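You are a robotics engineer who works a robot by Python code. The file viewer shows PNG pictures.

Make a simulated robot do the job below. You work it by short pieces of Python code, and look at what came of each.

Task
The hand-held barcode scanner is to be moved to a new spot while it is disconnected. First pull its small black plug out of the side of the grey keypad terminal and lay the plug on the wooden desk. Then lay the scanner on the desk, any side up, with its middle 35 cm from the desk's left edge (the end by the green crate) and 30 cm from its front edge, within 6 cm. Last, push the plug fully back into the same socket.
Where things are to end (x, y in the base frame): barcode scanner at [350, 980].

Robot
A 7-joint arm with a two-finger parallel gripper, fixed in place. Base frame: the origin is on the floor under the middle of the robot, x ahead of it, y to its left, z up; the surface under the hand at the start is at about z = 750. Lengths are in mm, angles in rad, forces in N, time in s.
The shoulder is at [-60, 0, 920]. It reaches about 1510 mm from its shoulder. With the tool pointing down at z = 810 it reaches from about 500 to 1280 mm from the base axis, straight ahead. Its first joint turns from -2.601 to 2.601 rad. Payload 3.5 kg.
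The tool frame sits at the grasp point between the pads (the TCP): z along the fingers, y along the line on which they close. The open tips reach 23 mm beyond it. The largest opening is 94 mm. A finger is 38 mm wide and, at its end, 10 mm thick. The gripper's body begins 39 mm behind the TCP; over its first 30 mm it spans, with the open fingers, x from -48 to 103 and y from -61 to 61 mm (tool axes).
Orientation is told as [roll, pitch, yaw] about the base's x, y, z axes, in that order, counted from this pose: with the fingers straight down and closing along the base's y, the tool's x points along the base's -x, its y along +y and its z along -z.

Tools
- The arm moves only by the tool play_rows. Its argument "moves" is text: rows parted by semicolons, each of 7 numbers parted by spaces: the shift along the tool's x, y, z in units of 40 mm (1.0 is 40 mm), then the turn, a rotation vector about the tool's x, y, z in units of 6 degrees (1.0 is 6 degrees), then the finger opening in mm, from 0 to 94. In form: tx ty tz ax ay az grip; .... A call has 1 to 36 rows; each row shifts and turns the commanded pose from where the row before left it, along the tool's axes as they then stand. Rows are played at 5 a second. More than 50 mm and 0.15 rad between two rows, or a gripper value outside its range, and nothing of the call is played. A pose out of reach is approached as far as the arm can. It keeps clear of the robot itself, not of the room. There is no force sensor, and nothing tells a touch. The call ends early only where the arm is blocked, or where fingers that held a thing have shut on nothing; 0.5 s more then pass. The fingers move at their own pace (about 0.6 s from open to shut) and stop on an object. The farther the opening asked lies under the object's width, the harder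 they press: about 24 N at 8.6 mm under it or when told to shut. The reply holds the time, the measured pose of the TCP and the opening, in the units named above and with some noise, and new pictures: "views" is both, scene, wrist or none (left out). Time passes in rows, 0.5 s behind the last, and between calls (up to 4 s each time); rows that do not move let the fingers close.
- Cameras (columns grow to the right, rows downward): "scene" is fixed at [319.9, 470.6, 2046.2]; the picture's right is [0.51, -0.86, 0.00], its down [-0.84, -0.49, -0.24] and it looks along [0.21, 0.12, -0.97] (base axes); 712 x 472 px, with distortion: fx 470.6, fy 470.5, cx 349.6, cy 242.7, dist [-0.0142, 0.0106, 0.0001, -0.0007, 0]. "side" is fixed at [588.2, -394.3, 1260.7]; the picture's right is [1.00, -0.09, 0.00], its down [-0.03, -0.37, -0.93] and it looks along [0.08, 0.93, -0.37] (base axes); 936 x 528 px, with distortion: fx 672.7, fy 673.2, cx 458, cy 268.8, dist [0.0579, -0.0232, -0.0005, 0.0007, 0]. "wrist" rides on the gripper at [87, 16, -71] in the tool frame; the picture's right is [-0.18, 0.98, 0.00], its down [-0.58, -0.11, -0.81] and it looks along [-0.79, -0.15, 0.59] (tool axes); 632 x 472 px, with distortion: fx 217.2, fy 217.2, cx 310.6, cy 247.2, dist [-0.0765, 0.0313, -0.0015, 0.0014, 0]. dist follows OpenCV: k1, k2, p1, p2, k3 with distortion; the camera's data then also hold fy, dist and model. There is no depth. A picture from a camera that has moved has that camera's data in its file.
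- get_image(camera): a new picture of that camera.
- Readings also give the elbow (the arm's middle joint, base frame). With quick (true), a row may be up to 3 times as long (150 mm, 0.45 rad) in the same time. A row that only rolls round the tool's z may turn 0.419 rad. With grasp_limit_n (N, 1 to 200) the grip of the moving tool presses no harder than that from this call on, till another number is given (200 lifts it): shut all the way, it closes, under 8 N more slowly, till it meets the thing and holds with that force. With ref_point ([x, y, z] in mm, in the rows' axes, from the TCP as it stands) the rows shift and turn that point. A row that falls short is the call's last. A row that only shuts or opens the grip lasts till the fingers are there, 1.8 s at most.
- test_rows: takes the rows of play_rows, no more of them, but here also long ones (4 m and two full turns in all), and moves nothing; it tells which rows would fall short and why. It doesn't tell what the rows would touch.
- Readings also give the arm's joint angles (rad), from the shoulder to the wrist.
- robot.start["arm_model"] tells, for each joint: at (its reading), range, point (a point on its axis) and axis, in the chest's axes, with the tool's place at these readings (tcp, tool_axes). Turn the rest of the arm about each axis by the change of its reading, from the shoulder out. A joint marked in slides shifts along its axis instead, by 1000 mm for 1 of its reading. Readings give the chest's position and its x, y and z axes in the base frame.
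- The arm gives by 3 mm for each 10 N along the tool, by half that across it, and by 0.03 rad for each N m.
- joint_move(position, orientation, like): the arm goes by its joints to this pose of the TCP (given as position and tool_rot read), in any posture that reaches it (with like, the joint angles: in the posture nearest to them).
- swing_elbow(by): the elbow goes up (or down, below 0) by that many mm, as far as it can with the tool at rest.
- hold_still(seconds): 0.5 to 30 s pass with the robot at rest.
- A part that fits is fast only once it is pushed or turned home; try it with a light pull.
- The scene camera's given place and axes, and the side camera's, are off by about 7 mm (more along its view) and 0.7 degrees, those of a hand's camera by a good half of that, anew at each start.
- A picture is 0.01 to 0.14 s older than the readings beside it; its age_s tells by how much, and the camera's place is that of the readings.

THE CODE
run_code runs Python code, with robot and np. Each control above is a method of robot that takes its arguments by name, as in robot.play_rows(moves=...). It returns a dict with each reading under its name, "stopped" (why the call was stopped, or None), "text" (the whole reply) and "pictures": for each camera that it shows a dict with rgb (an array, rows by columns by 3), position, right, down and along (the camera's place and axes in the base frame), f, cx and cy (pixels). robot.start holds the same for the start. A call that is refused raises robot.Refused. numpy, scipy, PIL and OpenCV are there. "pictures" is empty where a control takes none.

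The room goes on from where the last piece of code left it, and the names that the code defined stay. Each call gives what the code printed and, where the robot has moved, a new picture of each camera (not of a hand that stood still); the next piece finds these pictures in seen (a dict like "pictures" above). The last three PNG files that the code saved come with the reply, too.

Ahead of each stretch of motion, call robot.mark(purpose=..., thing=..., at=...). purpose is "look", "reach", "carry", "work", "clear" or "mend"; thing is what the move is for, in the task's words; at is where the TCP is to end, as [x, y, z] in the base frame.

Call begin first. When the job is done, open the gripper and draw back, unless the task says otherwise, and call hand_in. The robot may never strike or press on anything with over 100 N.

Request:
begin()

```text
The code runs in /workdir/runs/start0.
t: 0.0
position: [246.0, 756.8, 1004.6]
tool_rot: [-0.002, 0.0, -0.001]
finger_gap: 94.0
joint angles: [-1.185, 1.878, 0.155, 0.161, 0.0, -1.876, 1.185]
elbow: [208.9, 666.4, 1147.3]
chest position: [-61.0, 1.9, 918.6]
chest axes: [[1.0, 0.0, 0.0005], [0.0, 1.0, -0.0015], [-0.0005, 0.0015, 1.0]]
at 0 s; pictures: scene, wrist, side
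```

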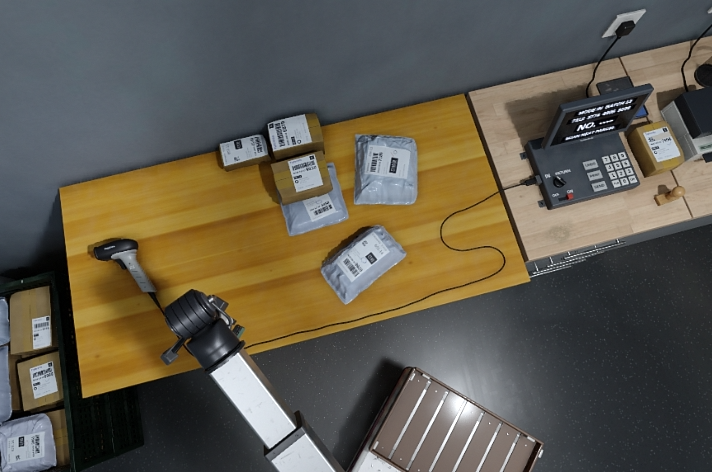

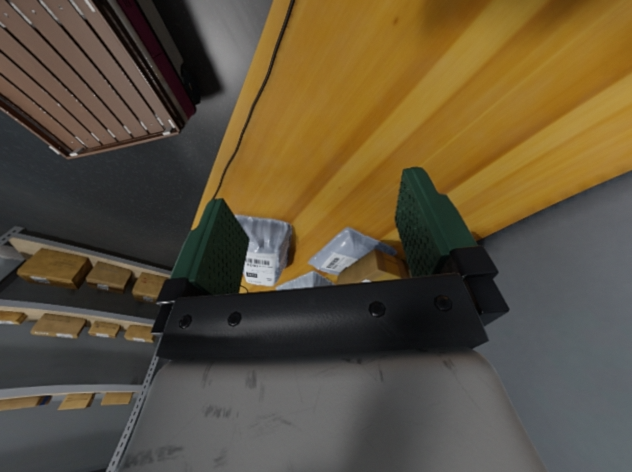

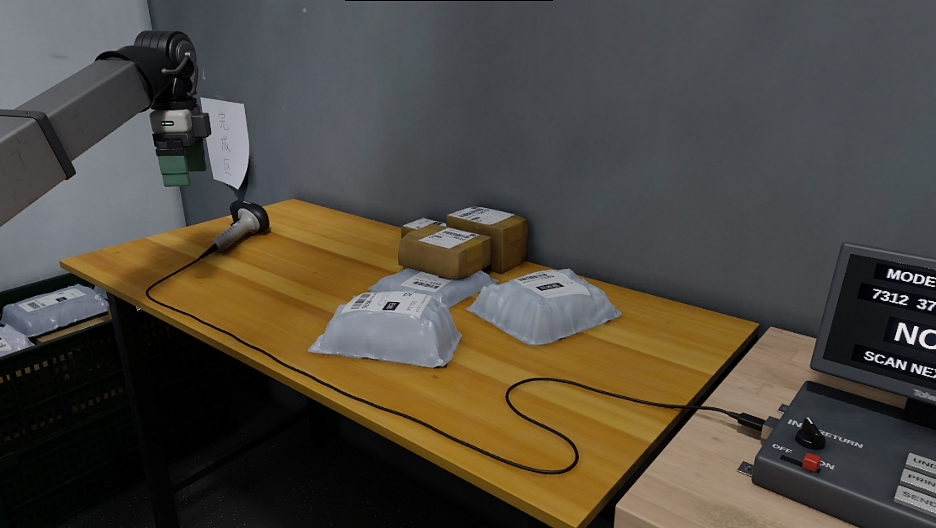

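```python
import cv2, json
from PIL import Image
S=robot.start
print(S.keys())
for k,v in S.items():
    if k!='pictures': print(k,v)
for k,p in S['pictures'].items():
    print(k,{a:(b if a!='rgb' else b.shape) for a,b in p.items()})
def crop(p,x0,y0,x1,y1,s,name):
    im=p['rgb'] if isinstance(p,dict) else p
    c=cv2.resize(im[y0:y1,x0:x1],None,fx=s,fy=s,interpolation=cv2.INTER_CUBIC)
    Image.fromarray(c).save(name)
P0=S['pictures']
crop(P0['scene'],480,130,600,230,8,'a.png')
crop(P0['side'],690,370,850,490,7,'b.png')
crop(P0['scene'],70,210,210,330,7,'c.png')
```

```text
dict_keys(['stopped', 'text', 't', 'position', 'tool_rot', 'finger_gap', 'joint angles', 'elbow', 'chest position', 'chest axes', 'pictures', 'arm_model'])
stopped None
text t: 0.0
position: [246.0, 756.8, 1004.6]
tool_rot: [-0.002, 0.0, -0.001]
finger_gap: 94.0
joint angles: [-1.185, 1.878, 0.155, 0.161, 0.0, -1.876, 1.185]
elbow: [208.9, 666.4, 1147.3]
chest position: [-61.0, 1.9, 918.6]
chest axes: [[1.0, 0.0, 0.0005], [0.0, 1.0, -0.0015], [-0.0005, 0.0015, 1.0]]
t 0.0
position [246.0, 756.8, 1004.6]
tool_rot [-0.002, 0.0, -0.001]
finger_gap 94.0
joint angles [-1.185, 1.878, 0.155, 0.161, 0.0, -1.876, 1.185]
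elbow [208.9, 666.4, 1147.3]
chest position [-61.0, 1.9, 918.6]
chest axes [[1.0, 0.0, 0.0005], [0.0, 1.0, -0.0015], [-0.0005, 0.0015, 1.0]]
arm_model {'at': [-1.18473, 1.87763, 0.15499, 0.16005, 0.00017, -1.8771, 1.18473], 'range': [[-2.56563, 2.56563], [0.66323, 2.40855], [0.0, 0.40143], [0.0, 0.40143], [-2.86234, 2.86234], [-2.00713, 2.00713], [-3.00197, 3.00197]], 'point': [[0.4, -1.2, -129.1], [0.5, -1.3, 0.9], [207.0, 506.2, 175.2], [271.7, 665.2, 229.8], [271.7, 665.2, 229.8], [307.6, 753.4, 260.1], [307.6, 753.6, 195.1]], 'axis': [[-0.0005, 0.0015, -1.0], [0.9264, -0.3766, -0.001], [0.3592, 0.8827, 0.3031], [0.3592, 0.8827, 0.3031], [0.3592, 0.8827, 0.3031], [0.9264, -0.3766, -0.0011], [-0.0004, 0.0019, -1.0]], 'slides': [False, False, True, True, False, False, False], 'tcp': [307.6, 753.8, 88.1], 'tool_axes': [[-1.0, 0.0, 0.0004], [0.0, 1.0, 0.0019], [-0.0004, 0.0019, -1.0]]}
scene {'position': array([ 319.9,  470.6, 2046.2]), 'right': array([ 0.5055, -0.8629,  0.    ]), 'down': array([-0.8373, -0.4905, -0.2418]), 'along': array([ 0.2086,  0.1222, -0.9703]), 'f': 470.6, 'cx': 349.6, 'cy': 242.7, 'fy': 470.5, 'dist': array([-0.0142,  0.0106,  0.0001, -0.0007,  0.    ]), 'model': 'radial', 'age_s': 0.047, 'rgb': (472, 712, 3)}
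wrist {'position': array([ 160.8,  771.6, 1076. ]), 'right': array([ 1.854e-01,  9.827e-01, -7.000e-04]), 'down': array([ 0.5811, -0.109 ,  0.8065]), 'along': array([ 0.7924, -0.15  , -0.5913]), 'f': 217.2, 'cx': 310.6, 'cy': 247.2, 'fy': 217.2, 'dist': array([-0.0765,  0.0313, -0.0015,  0.0014,  0.    ]), 'model': 'radial', 'age_s': 0.048, 'rgb': (472, 632, 3)}
side {'position': array([ 588.2, -394.3, 1260.7]), 'right': array([ 0.9959, -0.0906,  0.    ]), 'down': array([-0.0333, -0.3657, -0.9301]), 'along': array([ 0.0843,  0.9263, -0.3672]), 'f': 672.7, 'cx': 458.0, 'cy': 268.8, 'fy': 673.2, 'dist': array([ 0.0579, -0.0232, -0.0005,  0.0007,  0.    ]), 'model': 'radial', 'age_s': 0.051, 'rgb': (528, 936, 3)}
at 0 s; pictures: a.png, b.png, c.png
```

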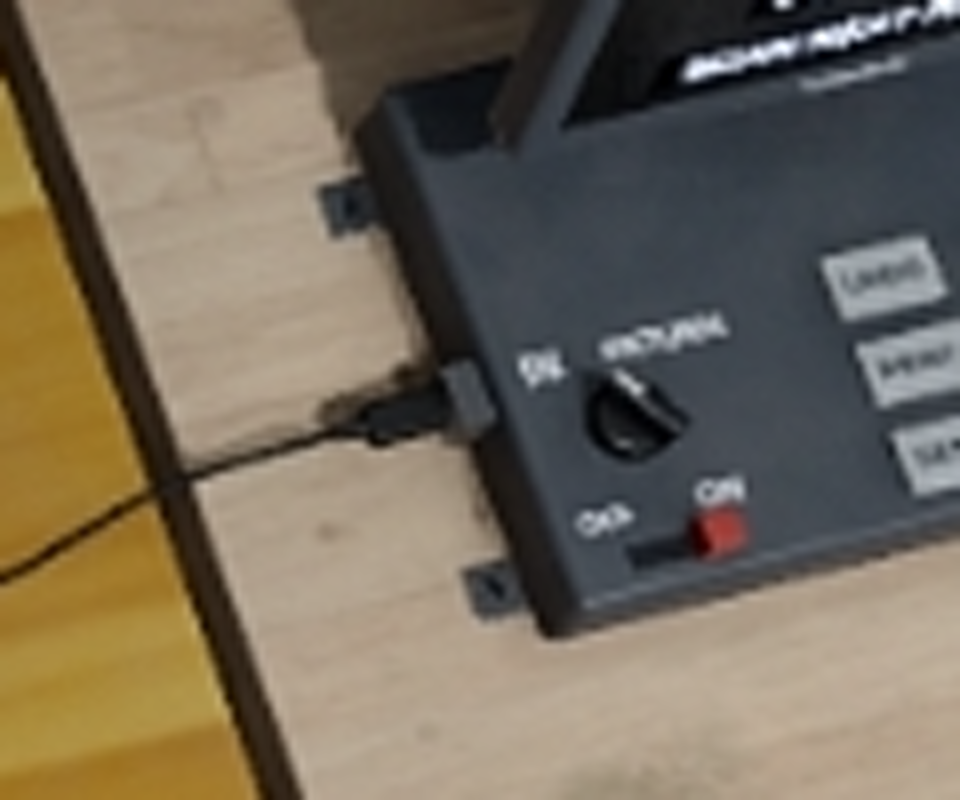

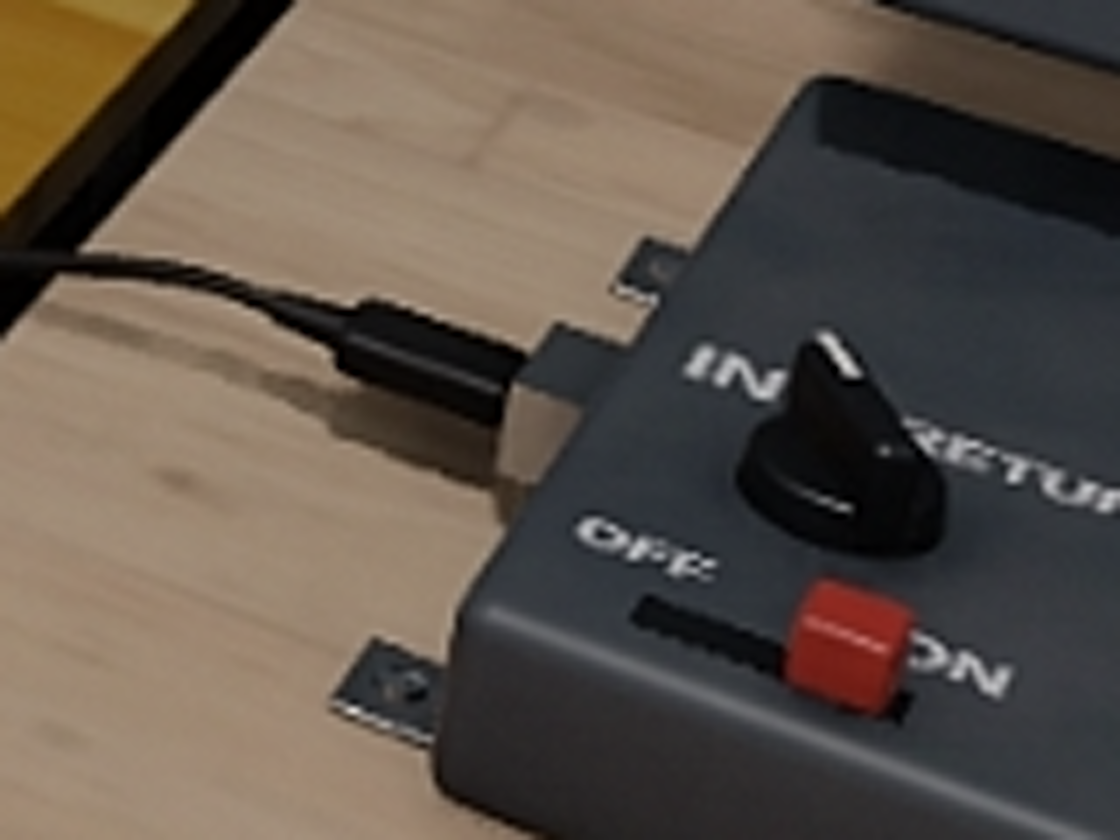

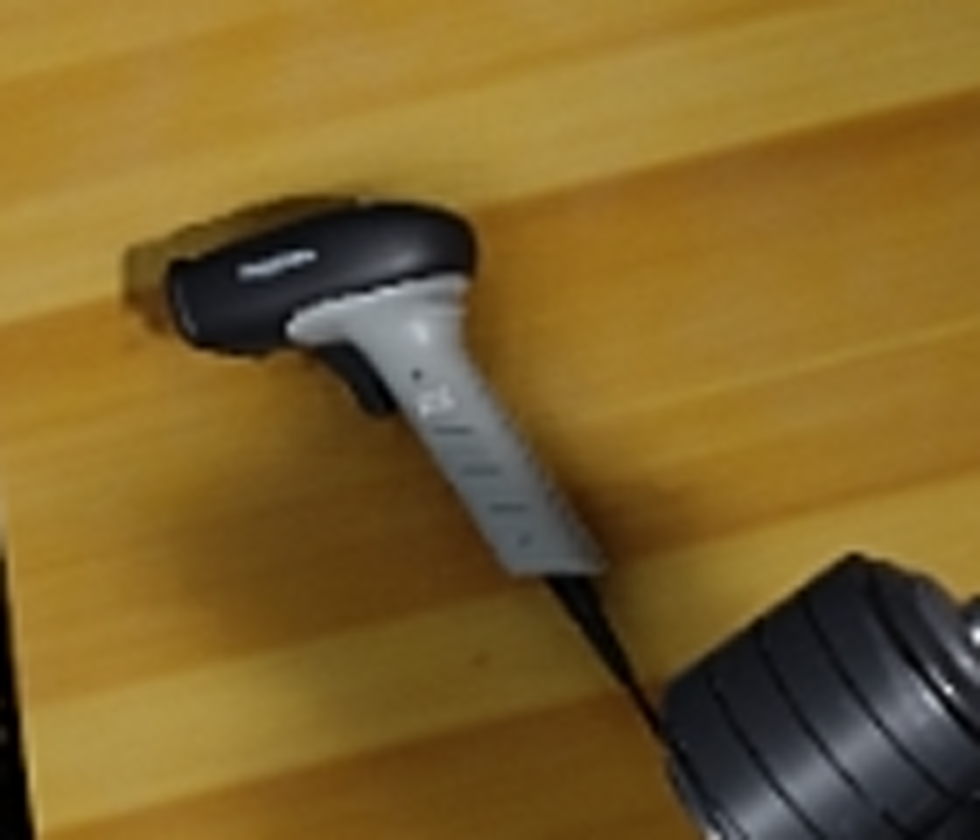

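```python
from scipy.spatial.transform import Rotation as Rot
np.set_printoptions(precision=3,suppress=True,linewidth=150)
def Kof(p): return np.array([[p['f'],0,p['cx']],[0,p.get('fy',p['f']),p['cy']],[0,0,1.]])
def Rof(p):
    R=np.array([p['right'],p['down'],p['along']],float).T
    u,s,vt=np.linalg.svd(R); return u@vt
def ray(p,uv):
    x=cv2.undistortPointsIter(np.array(uv,float).reshape(1,1,2),Kof(p),np.array(p['dist']),None,None,(3,100,1e-9)).ravel()
    d=Rof(p)@np.array([x[0],x[1],1]); return np.array(p['position'],float),d/np.linalg.norm(d)
def onz(p,uv,z):
    o,d=ray(p,uv); return o+d*(z-o[2])/d[2]
def proj(p,X):
    X=np.atleast_2d(np.array(X,float)); Xc=(X-p['position'])@Rof(p)
    return cv2.projectPoints(Xc,np.zeros(3),np.zeros(3),Kof(p),np.array(p['dist']))[0].reshape(-1,2)
def tri(*obs):
    A=np.zeros((3,3));b=np.zeros(3)
    rs=[ray(p,uv) for p,uv in obs]
    for o,d in rs:
        M=np.eye(3)-np.outer(d,d);A+=M;b+=M@o
    X=np.linalg.solve(A,b)
    return X,[round(float(np.linalg.norm(np.cross(X-o,d))),1) for o,d in rs]
def uc(u,v,x0,y0,s): return ((u+.5)/s-.5+x0,(v+.5)/s-.5+y0)
sc,sd=P0['scene'],P0['side']
A=lambda u,v:uc(u,v,480,130,8); B=lambda u,v:uc(u,v,690,370,7)
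for n,a,b in [('deskFL',(82.5,397),(59.5,262)),('deskBL',(59.5,187.5),(293,199)),('deskBR',(464.5,93.5),(759,323.5)),
  ('screw1',A(497,588),B(405,685)),('screw2',A(349,207),B(660,270)),('red',A(722,528),B(860,612)),('plug rear',A(362,425),B(348,325)),('plug front',A(447,403),B(515,372)),
  ('socket top',A(470,392),B(570,365))]:
    print(n,*tri((sc,a),(sd,b)))
for n,a in [('FL',(82.5,397)),('BL',(59.5,187.5)),('BR',(464.5,93.5)),('FR',(530,281.5)),('head',(116,249)),('handle end',(149,291)),('neck',(128,258))]:
    print(n,onz(sc,a,750),onz(sc,a,780))
print(proj(sc,[350,980,750]))
# averaged pictures
def avg(cam,n=8):
    ps=[robot.get_image(camera=cam)['pictures'][cam] for i in range(n)]
    p=dict(ps[-1]); p['rgb']=np.mean([q['rgb'].astype(float) for q in ps],0).round().astype(np.uint8)
    for k in ['position','right','down','along']: p[k]=np.mean([q[k] for q in ps],0)
    return p
crop(sd,170,170,310,280,7,'a.png')
crop(sd,120,20,260,200,5,'b.png')
crop(P0['wrist'],0,0,632,472,2,'c.png')
```

```text
deskFL [-125.442 1030.37   741.633] [5.1, 5.1]
deskBL [ 305.385 1445.108  756.407] [7.6, 7.6]
deskBR [1175.585  566.752  765.64 ] [1.8, 1.8]
screw1 [975.984 214.702 763.643] [0.5, 0.5]
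screw2 [1081.207  324.574  765.77 ] [1.4, 1.4]
red [1012.011  165.584  812.695] [0.7, 0.7]
plug rear [998.357 286.047 783.149] [0.2, 0.2]
plug front [1017.504  264.338  787.8  ] [1.0, 1.0]
socket top [1023.55   259.603  791.995] [0.7, 0.7]
FL [-117.793 1028.57   750.   ] [-107.663 1015.656  780.   ]
BL [ 312.682 1452.209  750.   ] [ 312.849 1429.49   780.   ]
BR [1188.228  567.582  750.   ] [1168.131  565.337  780.   ]
FR [756.688 143.376 750.   ] [746.579 150.949 780.   ]
head [ 248.053 1195.841  750.   ] [ 249.716 1179.056  780.   ]
handle end [ 198.467 1043.816  750.   ] [ 201.278 1030.549  780.   ]
neck [ 244.295 1150.649  750.   ] [ 246.045 1134.909  780.   ]
[[199.141 256.295]]
at 0 s; pictures: a.png, b.png, c.png
```

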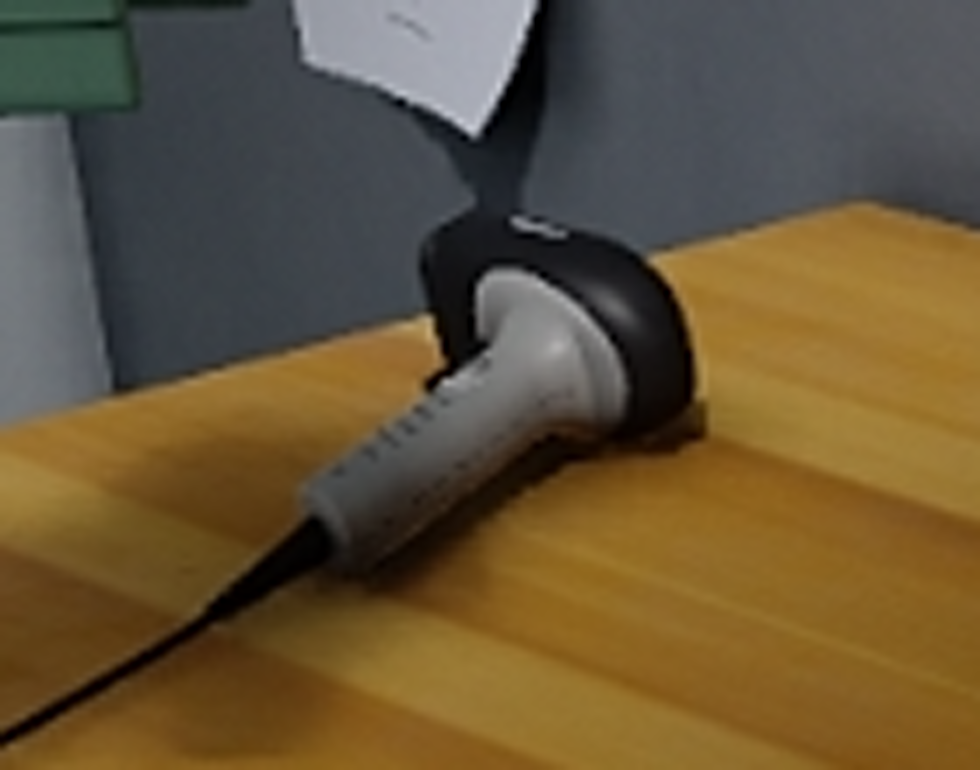

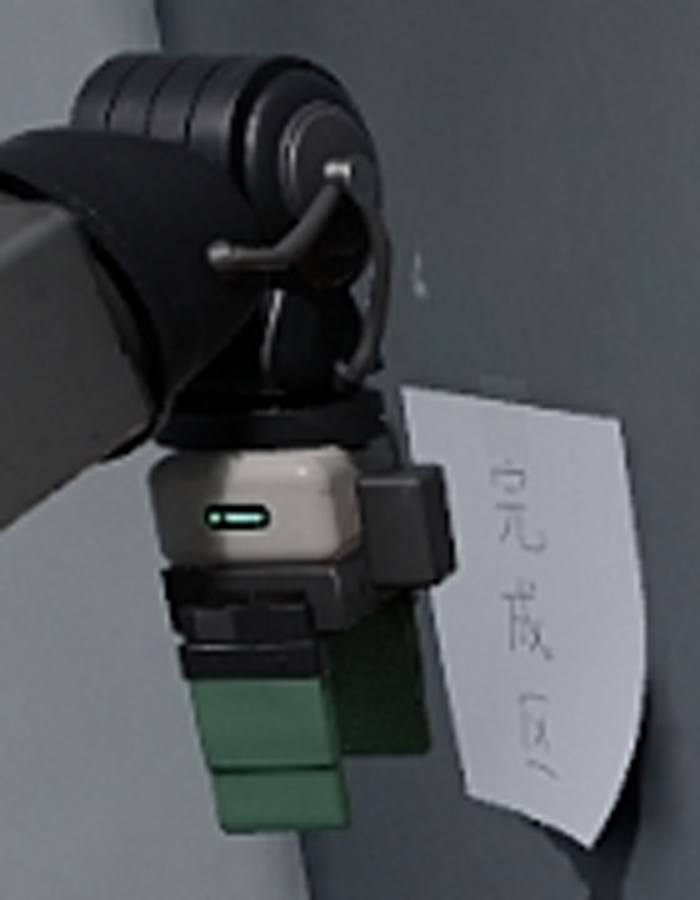

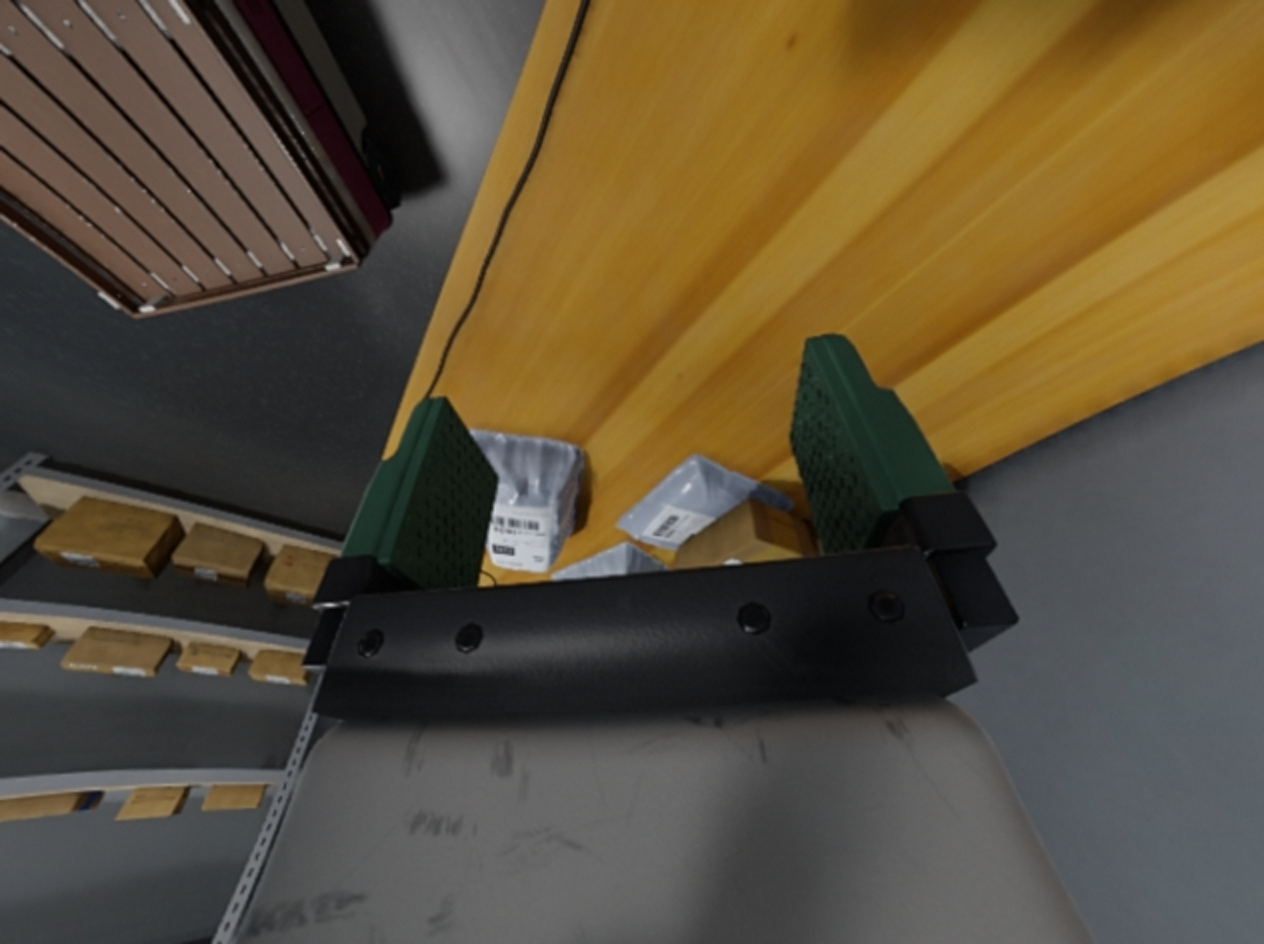

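```python
sc0=avg('scene');sd0=avg('side');w0=avg('wrist')
crop(sc0,400,60,712,300,4,'a.png')
crop(sd0,640,220,936,528,4,'b.png')
crop(w0,150,140,520,370,4,'c.png')
for n,a,b in [('mon TL',(559,106),(843,243)),('mon BL',(542.5,147),(811,368))]:
    print(n,*tri((sc,a),(sd,b)))
r=robot.get_image(camera='wrist'); print(r['text'], r.keys())
```

```text
mon TL [1115.103  329.803  990.497] [0.9, 0.9]
mon BL [1086.933  297.505  840.765] [1.5, 1.5]
taken dict_keys(['stopped', 'text', 'taken', 'pictures'])
at 0 s; pictures: a.png, b.png, c.png
```

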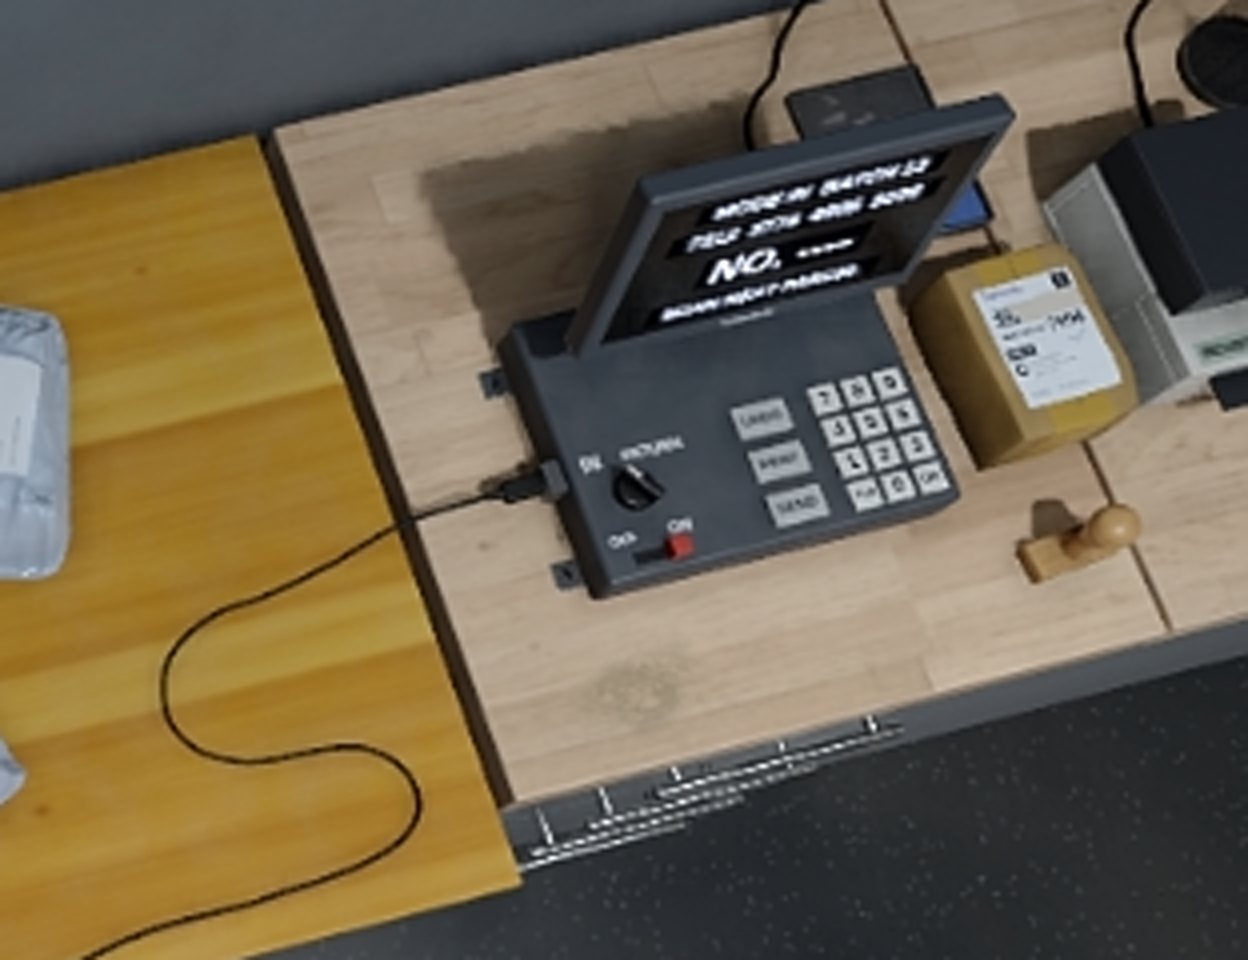

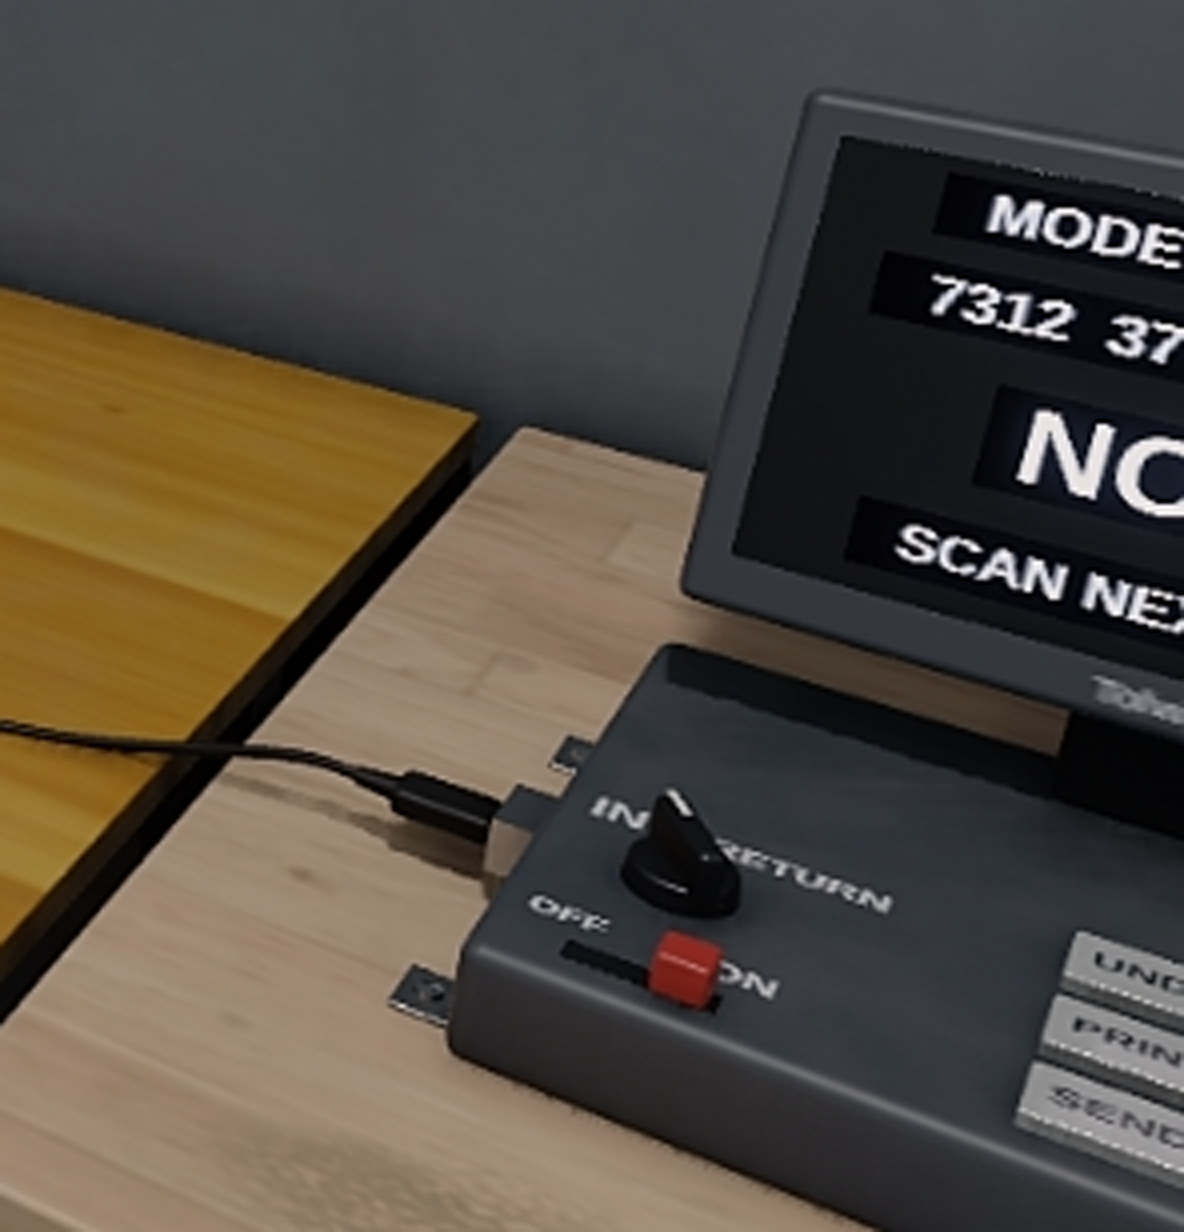

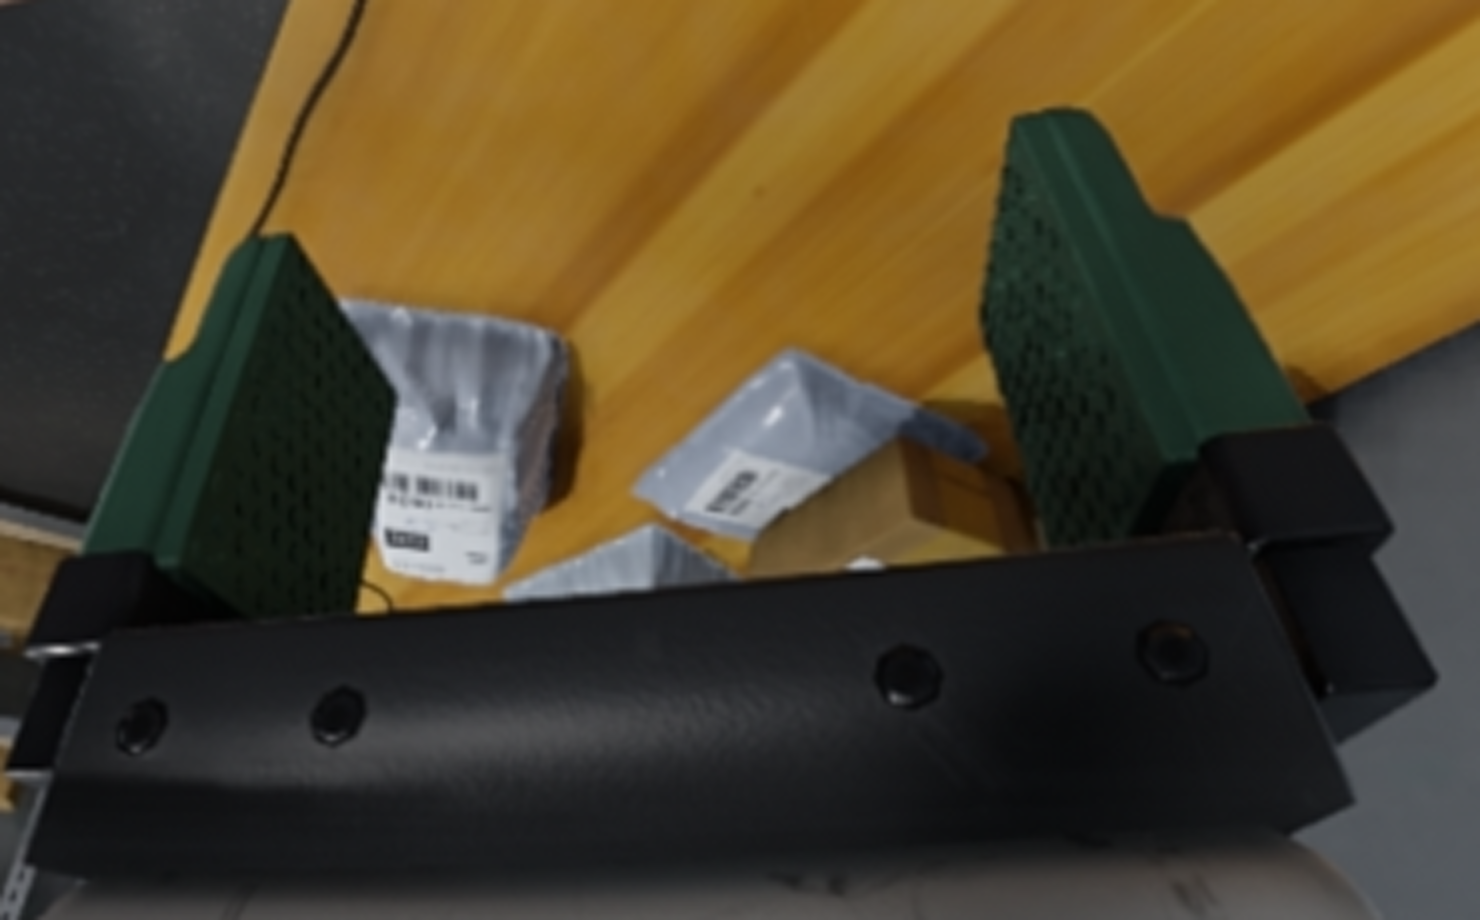

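```python
from scipy.spatial.transform import Slerp
from scipy.interpolate import PchipInterpolator, CubicSpline
R0=np.diag([-1.,1,-1])
def Rt(r,p,y): return Rot.from_euler('xyz',[r,p,y]).as_matrix()@R0
def Ryaw(deg): return Rt(0,0,np.radians(deg))
def rpy(R): return Rot.from_matrix(R@R0).as_euler('xyz')
cmd=dict(p=np.array(S['position']),R=Rt(*S['tool_rot']),g=94.)
def rows_for(poses,start=None):
    s=start or cmd; p,R=s['p'].copy(),s['R'].copy(); out=[]
    for q,Q,g in poses:
        t=R.T@(q-p)/40; a=np.degrees(Rot.from_matrix(R.T@Q).as_rotvec())/6
        out.append(' '.join('%.5f'%v for v in [*t,*a])+' %.1f'%g); p,R=q,Q
    return '; '.join(out)
def path(pts,R1=None,g1=None,n=None,v=32,rspan=(0,1),gspan=(0,1),bez=True):
    # smooth Bezier path through control points, eased
    C=np.array([cmd['p']]+[np.array(q,float) for q in pts]); R1=cmd['R'] if R1 is None else R1; g1=cmd['g'] if g1 is None else g1
    from math import comb
    u=np.linspace(0,1,400); m=len(C)-1
    if m<=2 or bez:
        X=sum(comb(m,i)*np.outer(u**i*(1-u)**(m-i),C[i]) for i in range(m+1))
    else:
        from scipy.interpolate import BSpline
        k=2; kn=np.r_[[0]*k,np.linspace(0,1,m-k+2),[1]*k]; X=BSpline(kn,C,k)(u)
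    L=np.r_[0,np.cumsum(np.linalg.norm(np.diff(X,axis=0),axis=1))]
    n=n or max(2,int(np.ceil(L[-1]*1.3/v)))
    t=(np.arange(n)+.5)/n; w=np.minimum(1,np.minimum(t,1-t)/.22); s=np.cumsum(w)/w.sum()
    sl=Slerp([0,1],Rot.from_matrix([cmd['R'],R1])); out=[]
    for si in s:
        q=np.array([np.interp(si*L[-1],L,X[:,k]) for k in range(3)]) if L[-1]>1e-6 else C[-1]
        fr=np.clip((si-rspan[0])/(rspan[1]-rspan[0]),0,1); fg=np.clip((si-gspan[0])/(gspan[1]-gspan[0]),0,1)
        out.append((q,sl(fr).as_matrix(),cmd['g']+(g1-cmd['g'])*fg))
    return out
log=[]
def play(poses,**kw):
    r=robot.play_rows(moves=rows_for(poses),**kw)
    cmd.update(p=poses[-1][0].copy(),R=poses[-1][1].copy(),g=poses[-1][2])
    log.append((dict(cmd),r))
    print('cmd',cmd['p'],rpy(cmd['R']),cmd['g'],'| got',r['position'],r['tool_rot'],r['finger_gap'],'t',r['t'],'stopped',r['stopped'])
    if r['stopped']: print(r['text'])
    return r
def dirs(deg):
    a=np.radians(deg); return np.array([np.cos(a),np.sin(a),0]),np.array([-np.sin(a),np.cos(a),0])
Z=np.array([0,0,1.])
d,nn=dirs(-44)
H=np.array([1017.5,264.3,0])-45*d; H[2]=865
ps=path([[850,380,1000],H],Ryaw(-44),44,v=44,gspan=(.2,.75))
print(len(ps),robot.test_rows(moves=rows_for(ps))['text'])
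robot.mark(purpose='reach',thing='small black plug',at=list(H))
r=play(ps)
w1=avg('wrist');sc1=avg('scene');sd1=avg('side')
crop(w1,150,60,470,300,4,'a.png')
crop(sd1,620,150,900,500,3,'b.png')
```

```text
27 every row is in reach
cmd [985.13 295.56 865.  ] [ 0.     0.    -0.768] 44.0 | got [986.1, 295.2, 866.0] [0.007, 0.0, -0.765] 43.9 t 6.5 stopped None
at 7 s; pictures: scene, wrist, side, a.png, b.png
```

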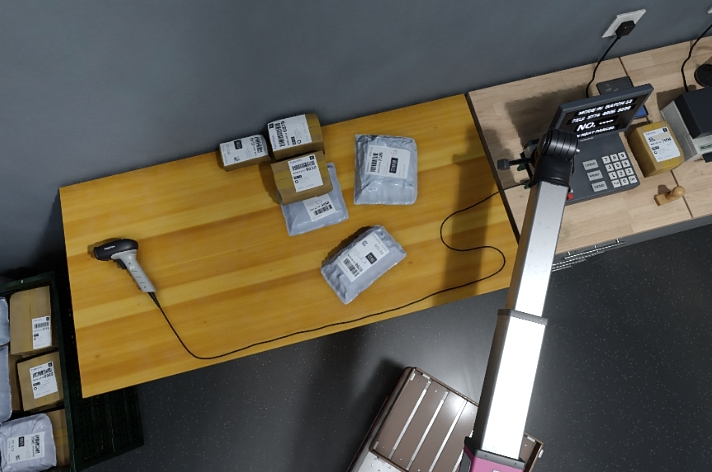

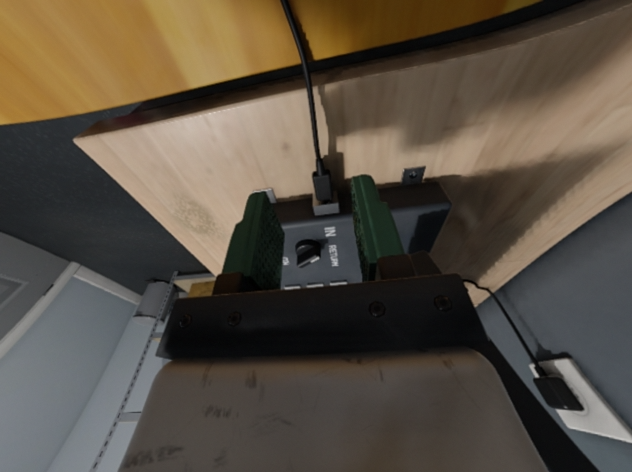

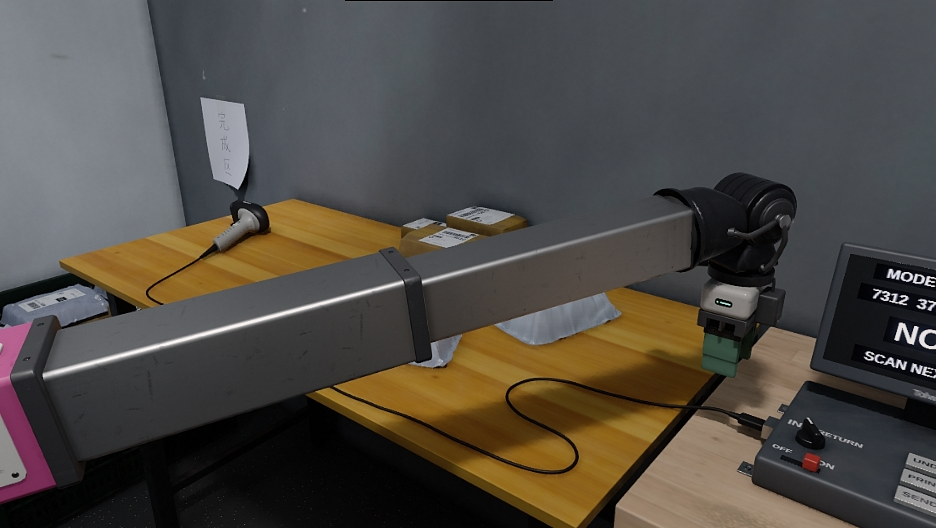

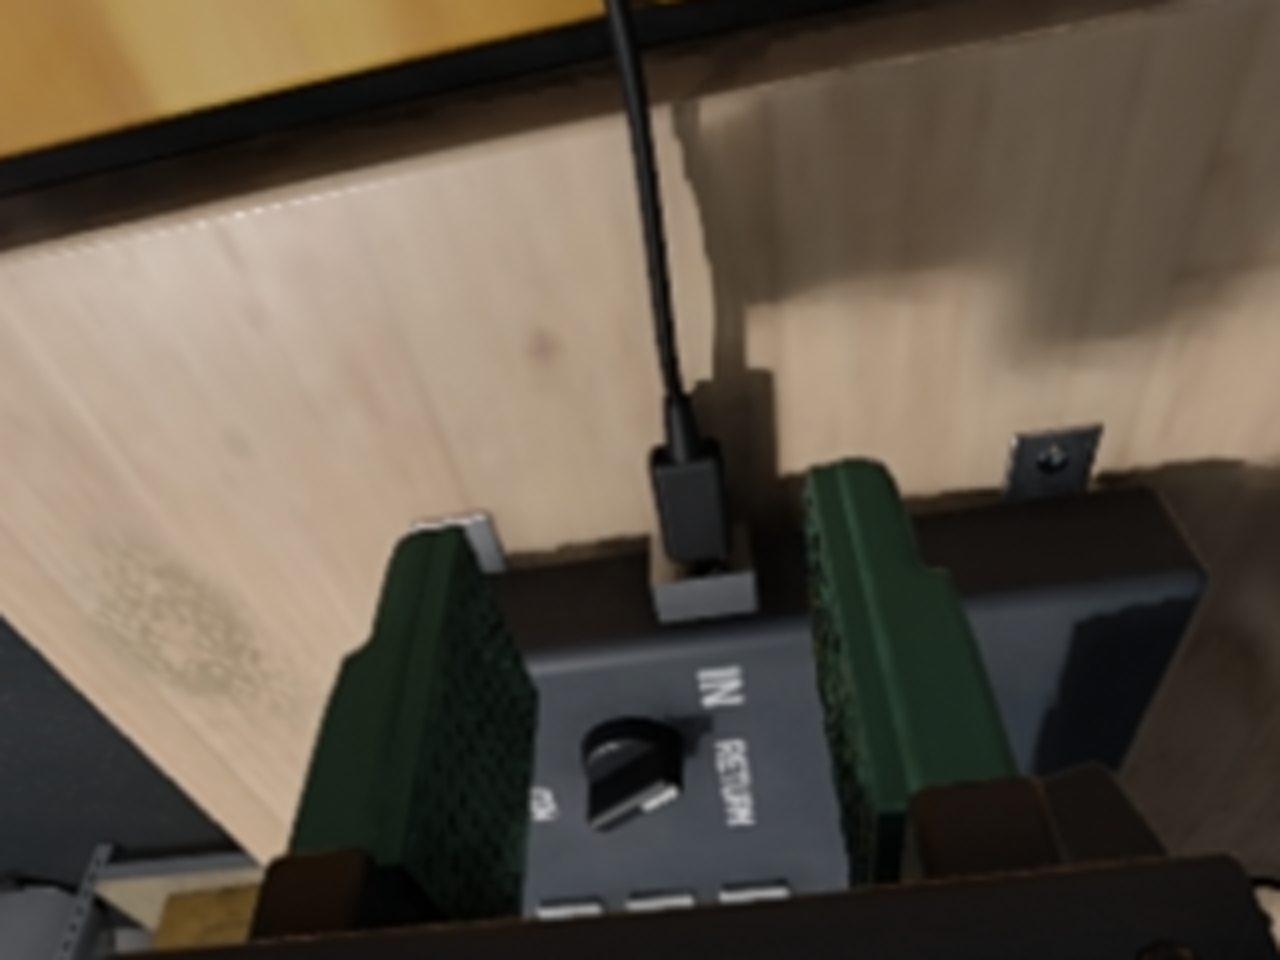

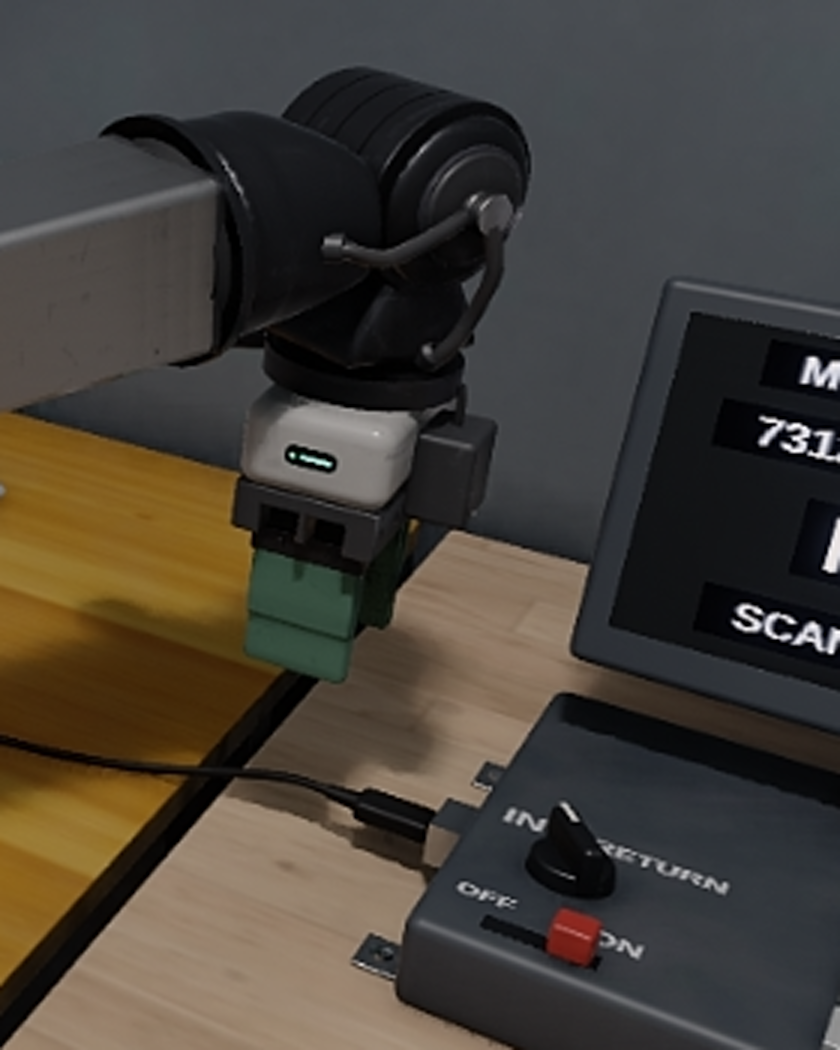

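```python
def zc(p,x0,y0,x1,y1,s,name,gam=0.7,pts=None,lines=None,tick=10):
    im=p['rgb'] if isinstance(p,dict) else p
    c=cv2.resize(im[y0:y1,x0:x1],None,fx=s,fy=s,interpolation=cv2.INTER_CUBIC)
    c=np.ascontiguousarray((255*(c/255.)**gam).astype(np.uint8))
    f=lambda u,v:(int(round(((u-x0+.5)*s-.5)*16)),int(round(((v-y0+.5)*s-.5)*16)))
    if pts is not None:
        for u,v in pts: cv2.circle(c,f(u,v),40,(255,0,0),-1,cv2.LINE_AA,4)
    if lines is not None:
        for l in lines: cv2.line(c,f(*l[0]),f(*l[1]),l[2] if len(l)>2 else (0,255,255),1,cv2.LINE_AA,4)
    if name: Image.fromarray(c).save(name)
    return c
zc(w1,235,150,445,280,7,'a.png')
zc(sd1,680,320,850,490,7,'b.png')
zc(sd0,140,100,230,200,10,'c.png')
for k in ['position','right','down','along']: print(w1[k],w0[k])
for i in range(4):
    q=robot.get_image(camera='wrist')['pictures']['wrist']; print(q['position'],q['along'],q['right'])
```

```text
[934.6 365.7 937. ] [ 160.8  771.6 1076. ]
[0.815 0.58  0.006] [ 0.185  0.983 -0.001]
[ 0.34  -0.486  0.805] [ 0.581 -0.109  0.806]
[ 0.47  -0.654 -0.593] [ 0.792 -0.15  -0.591]
[934.6 365.7 937. ] [ 0.47  -0.654 -0.593] [0.815 0.58  0.006]
[934.6 365.7 937. ] [ 0.47  -0.654 -0.593] [0.815 0.58  0.006]
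[934.6 365.7 937. ] [ 0.47  -0.654 -0.593] [0.815 0.58  0.006]
[934.6 365.7 937. ] [ 0.47  -0.654 -0.593] [0.815 0.58  0.006]
at 7 s; pictures: a.png, b.png, c.png
```

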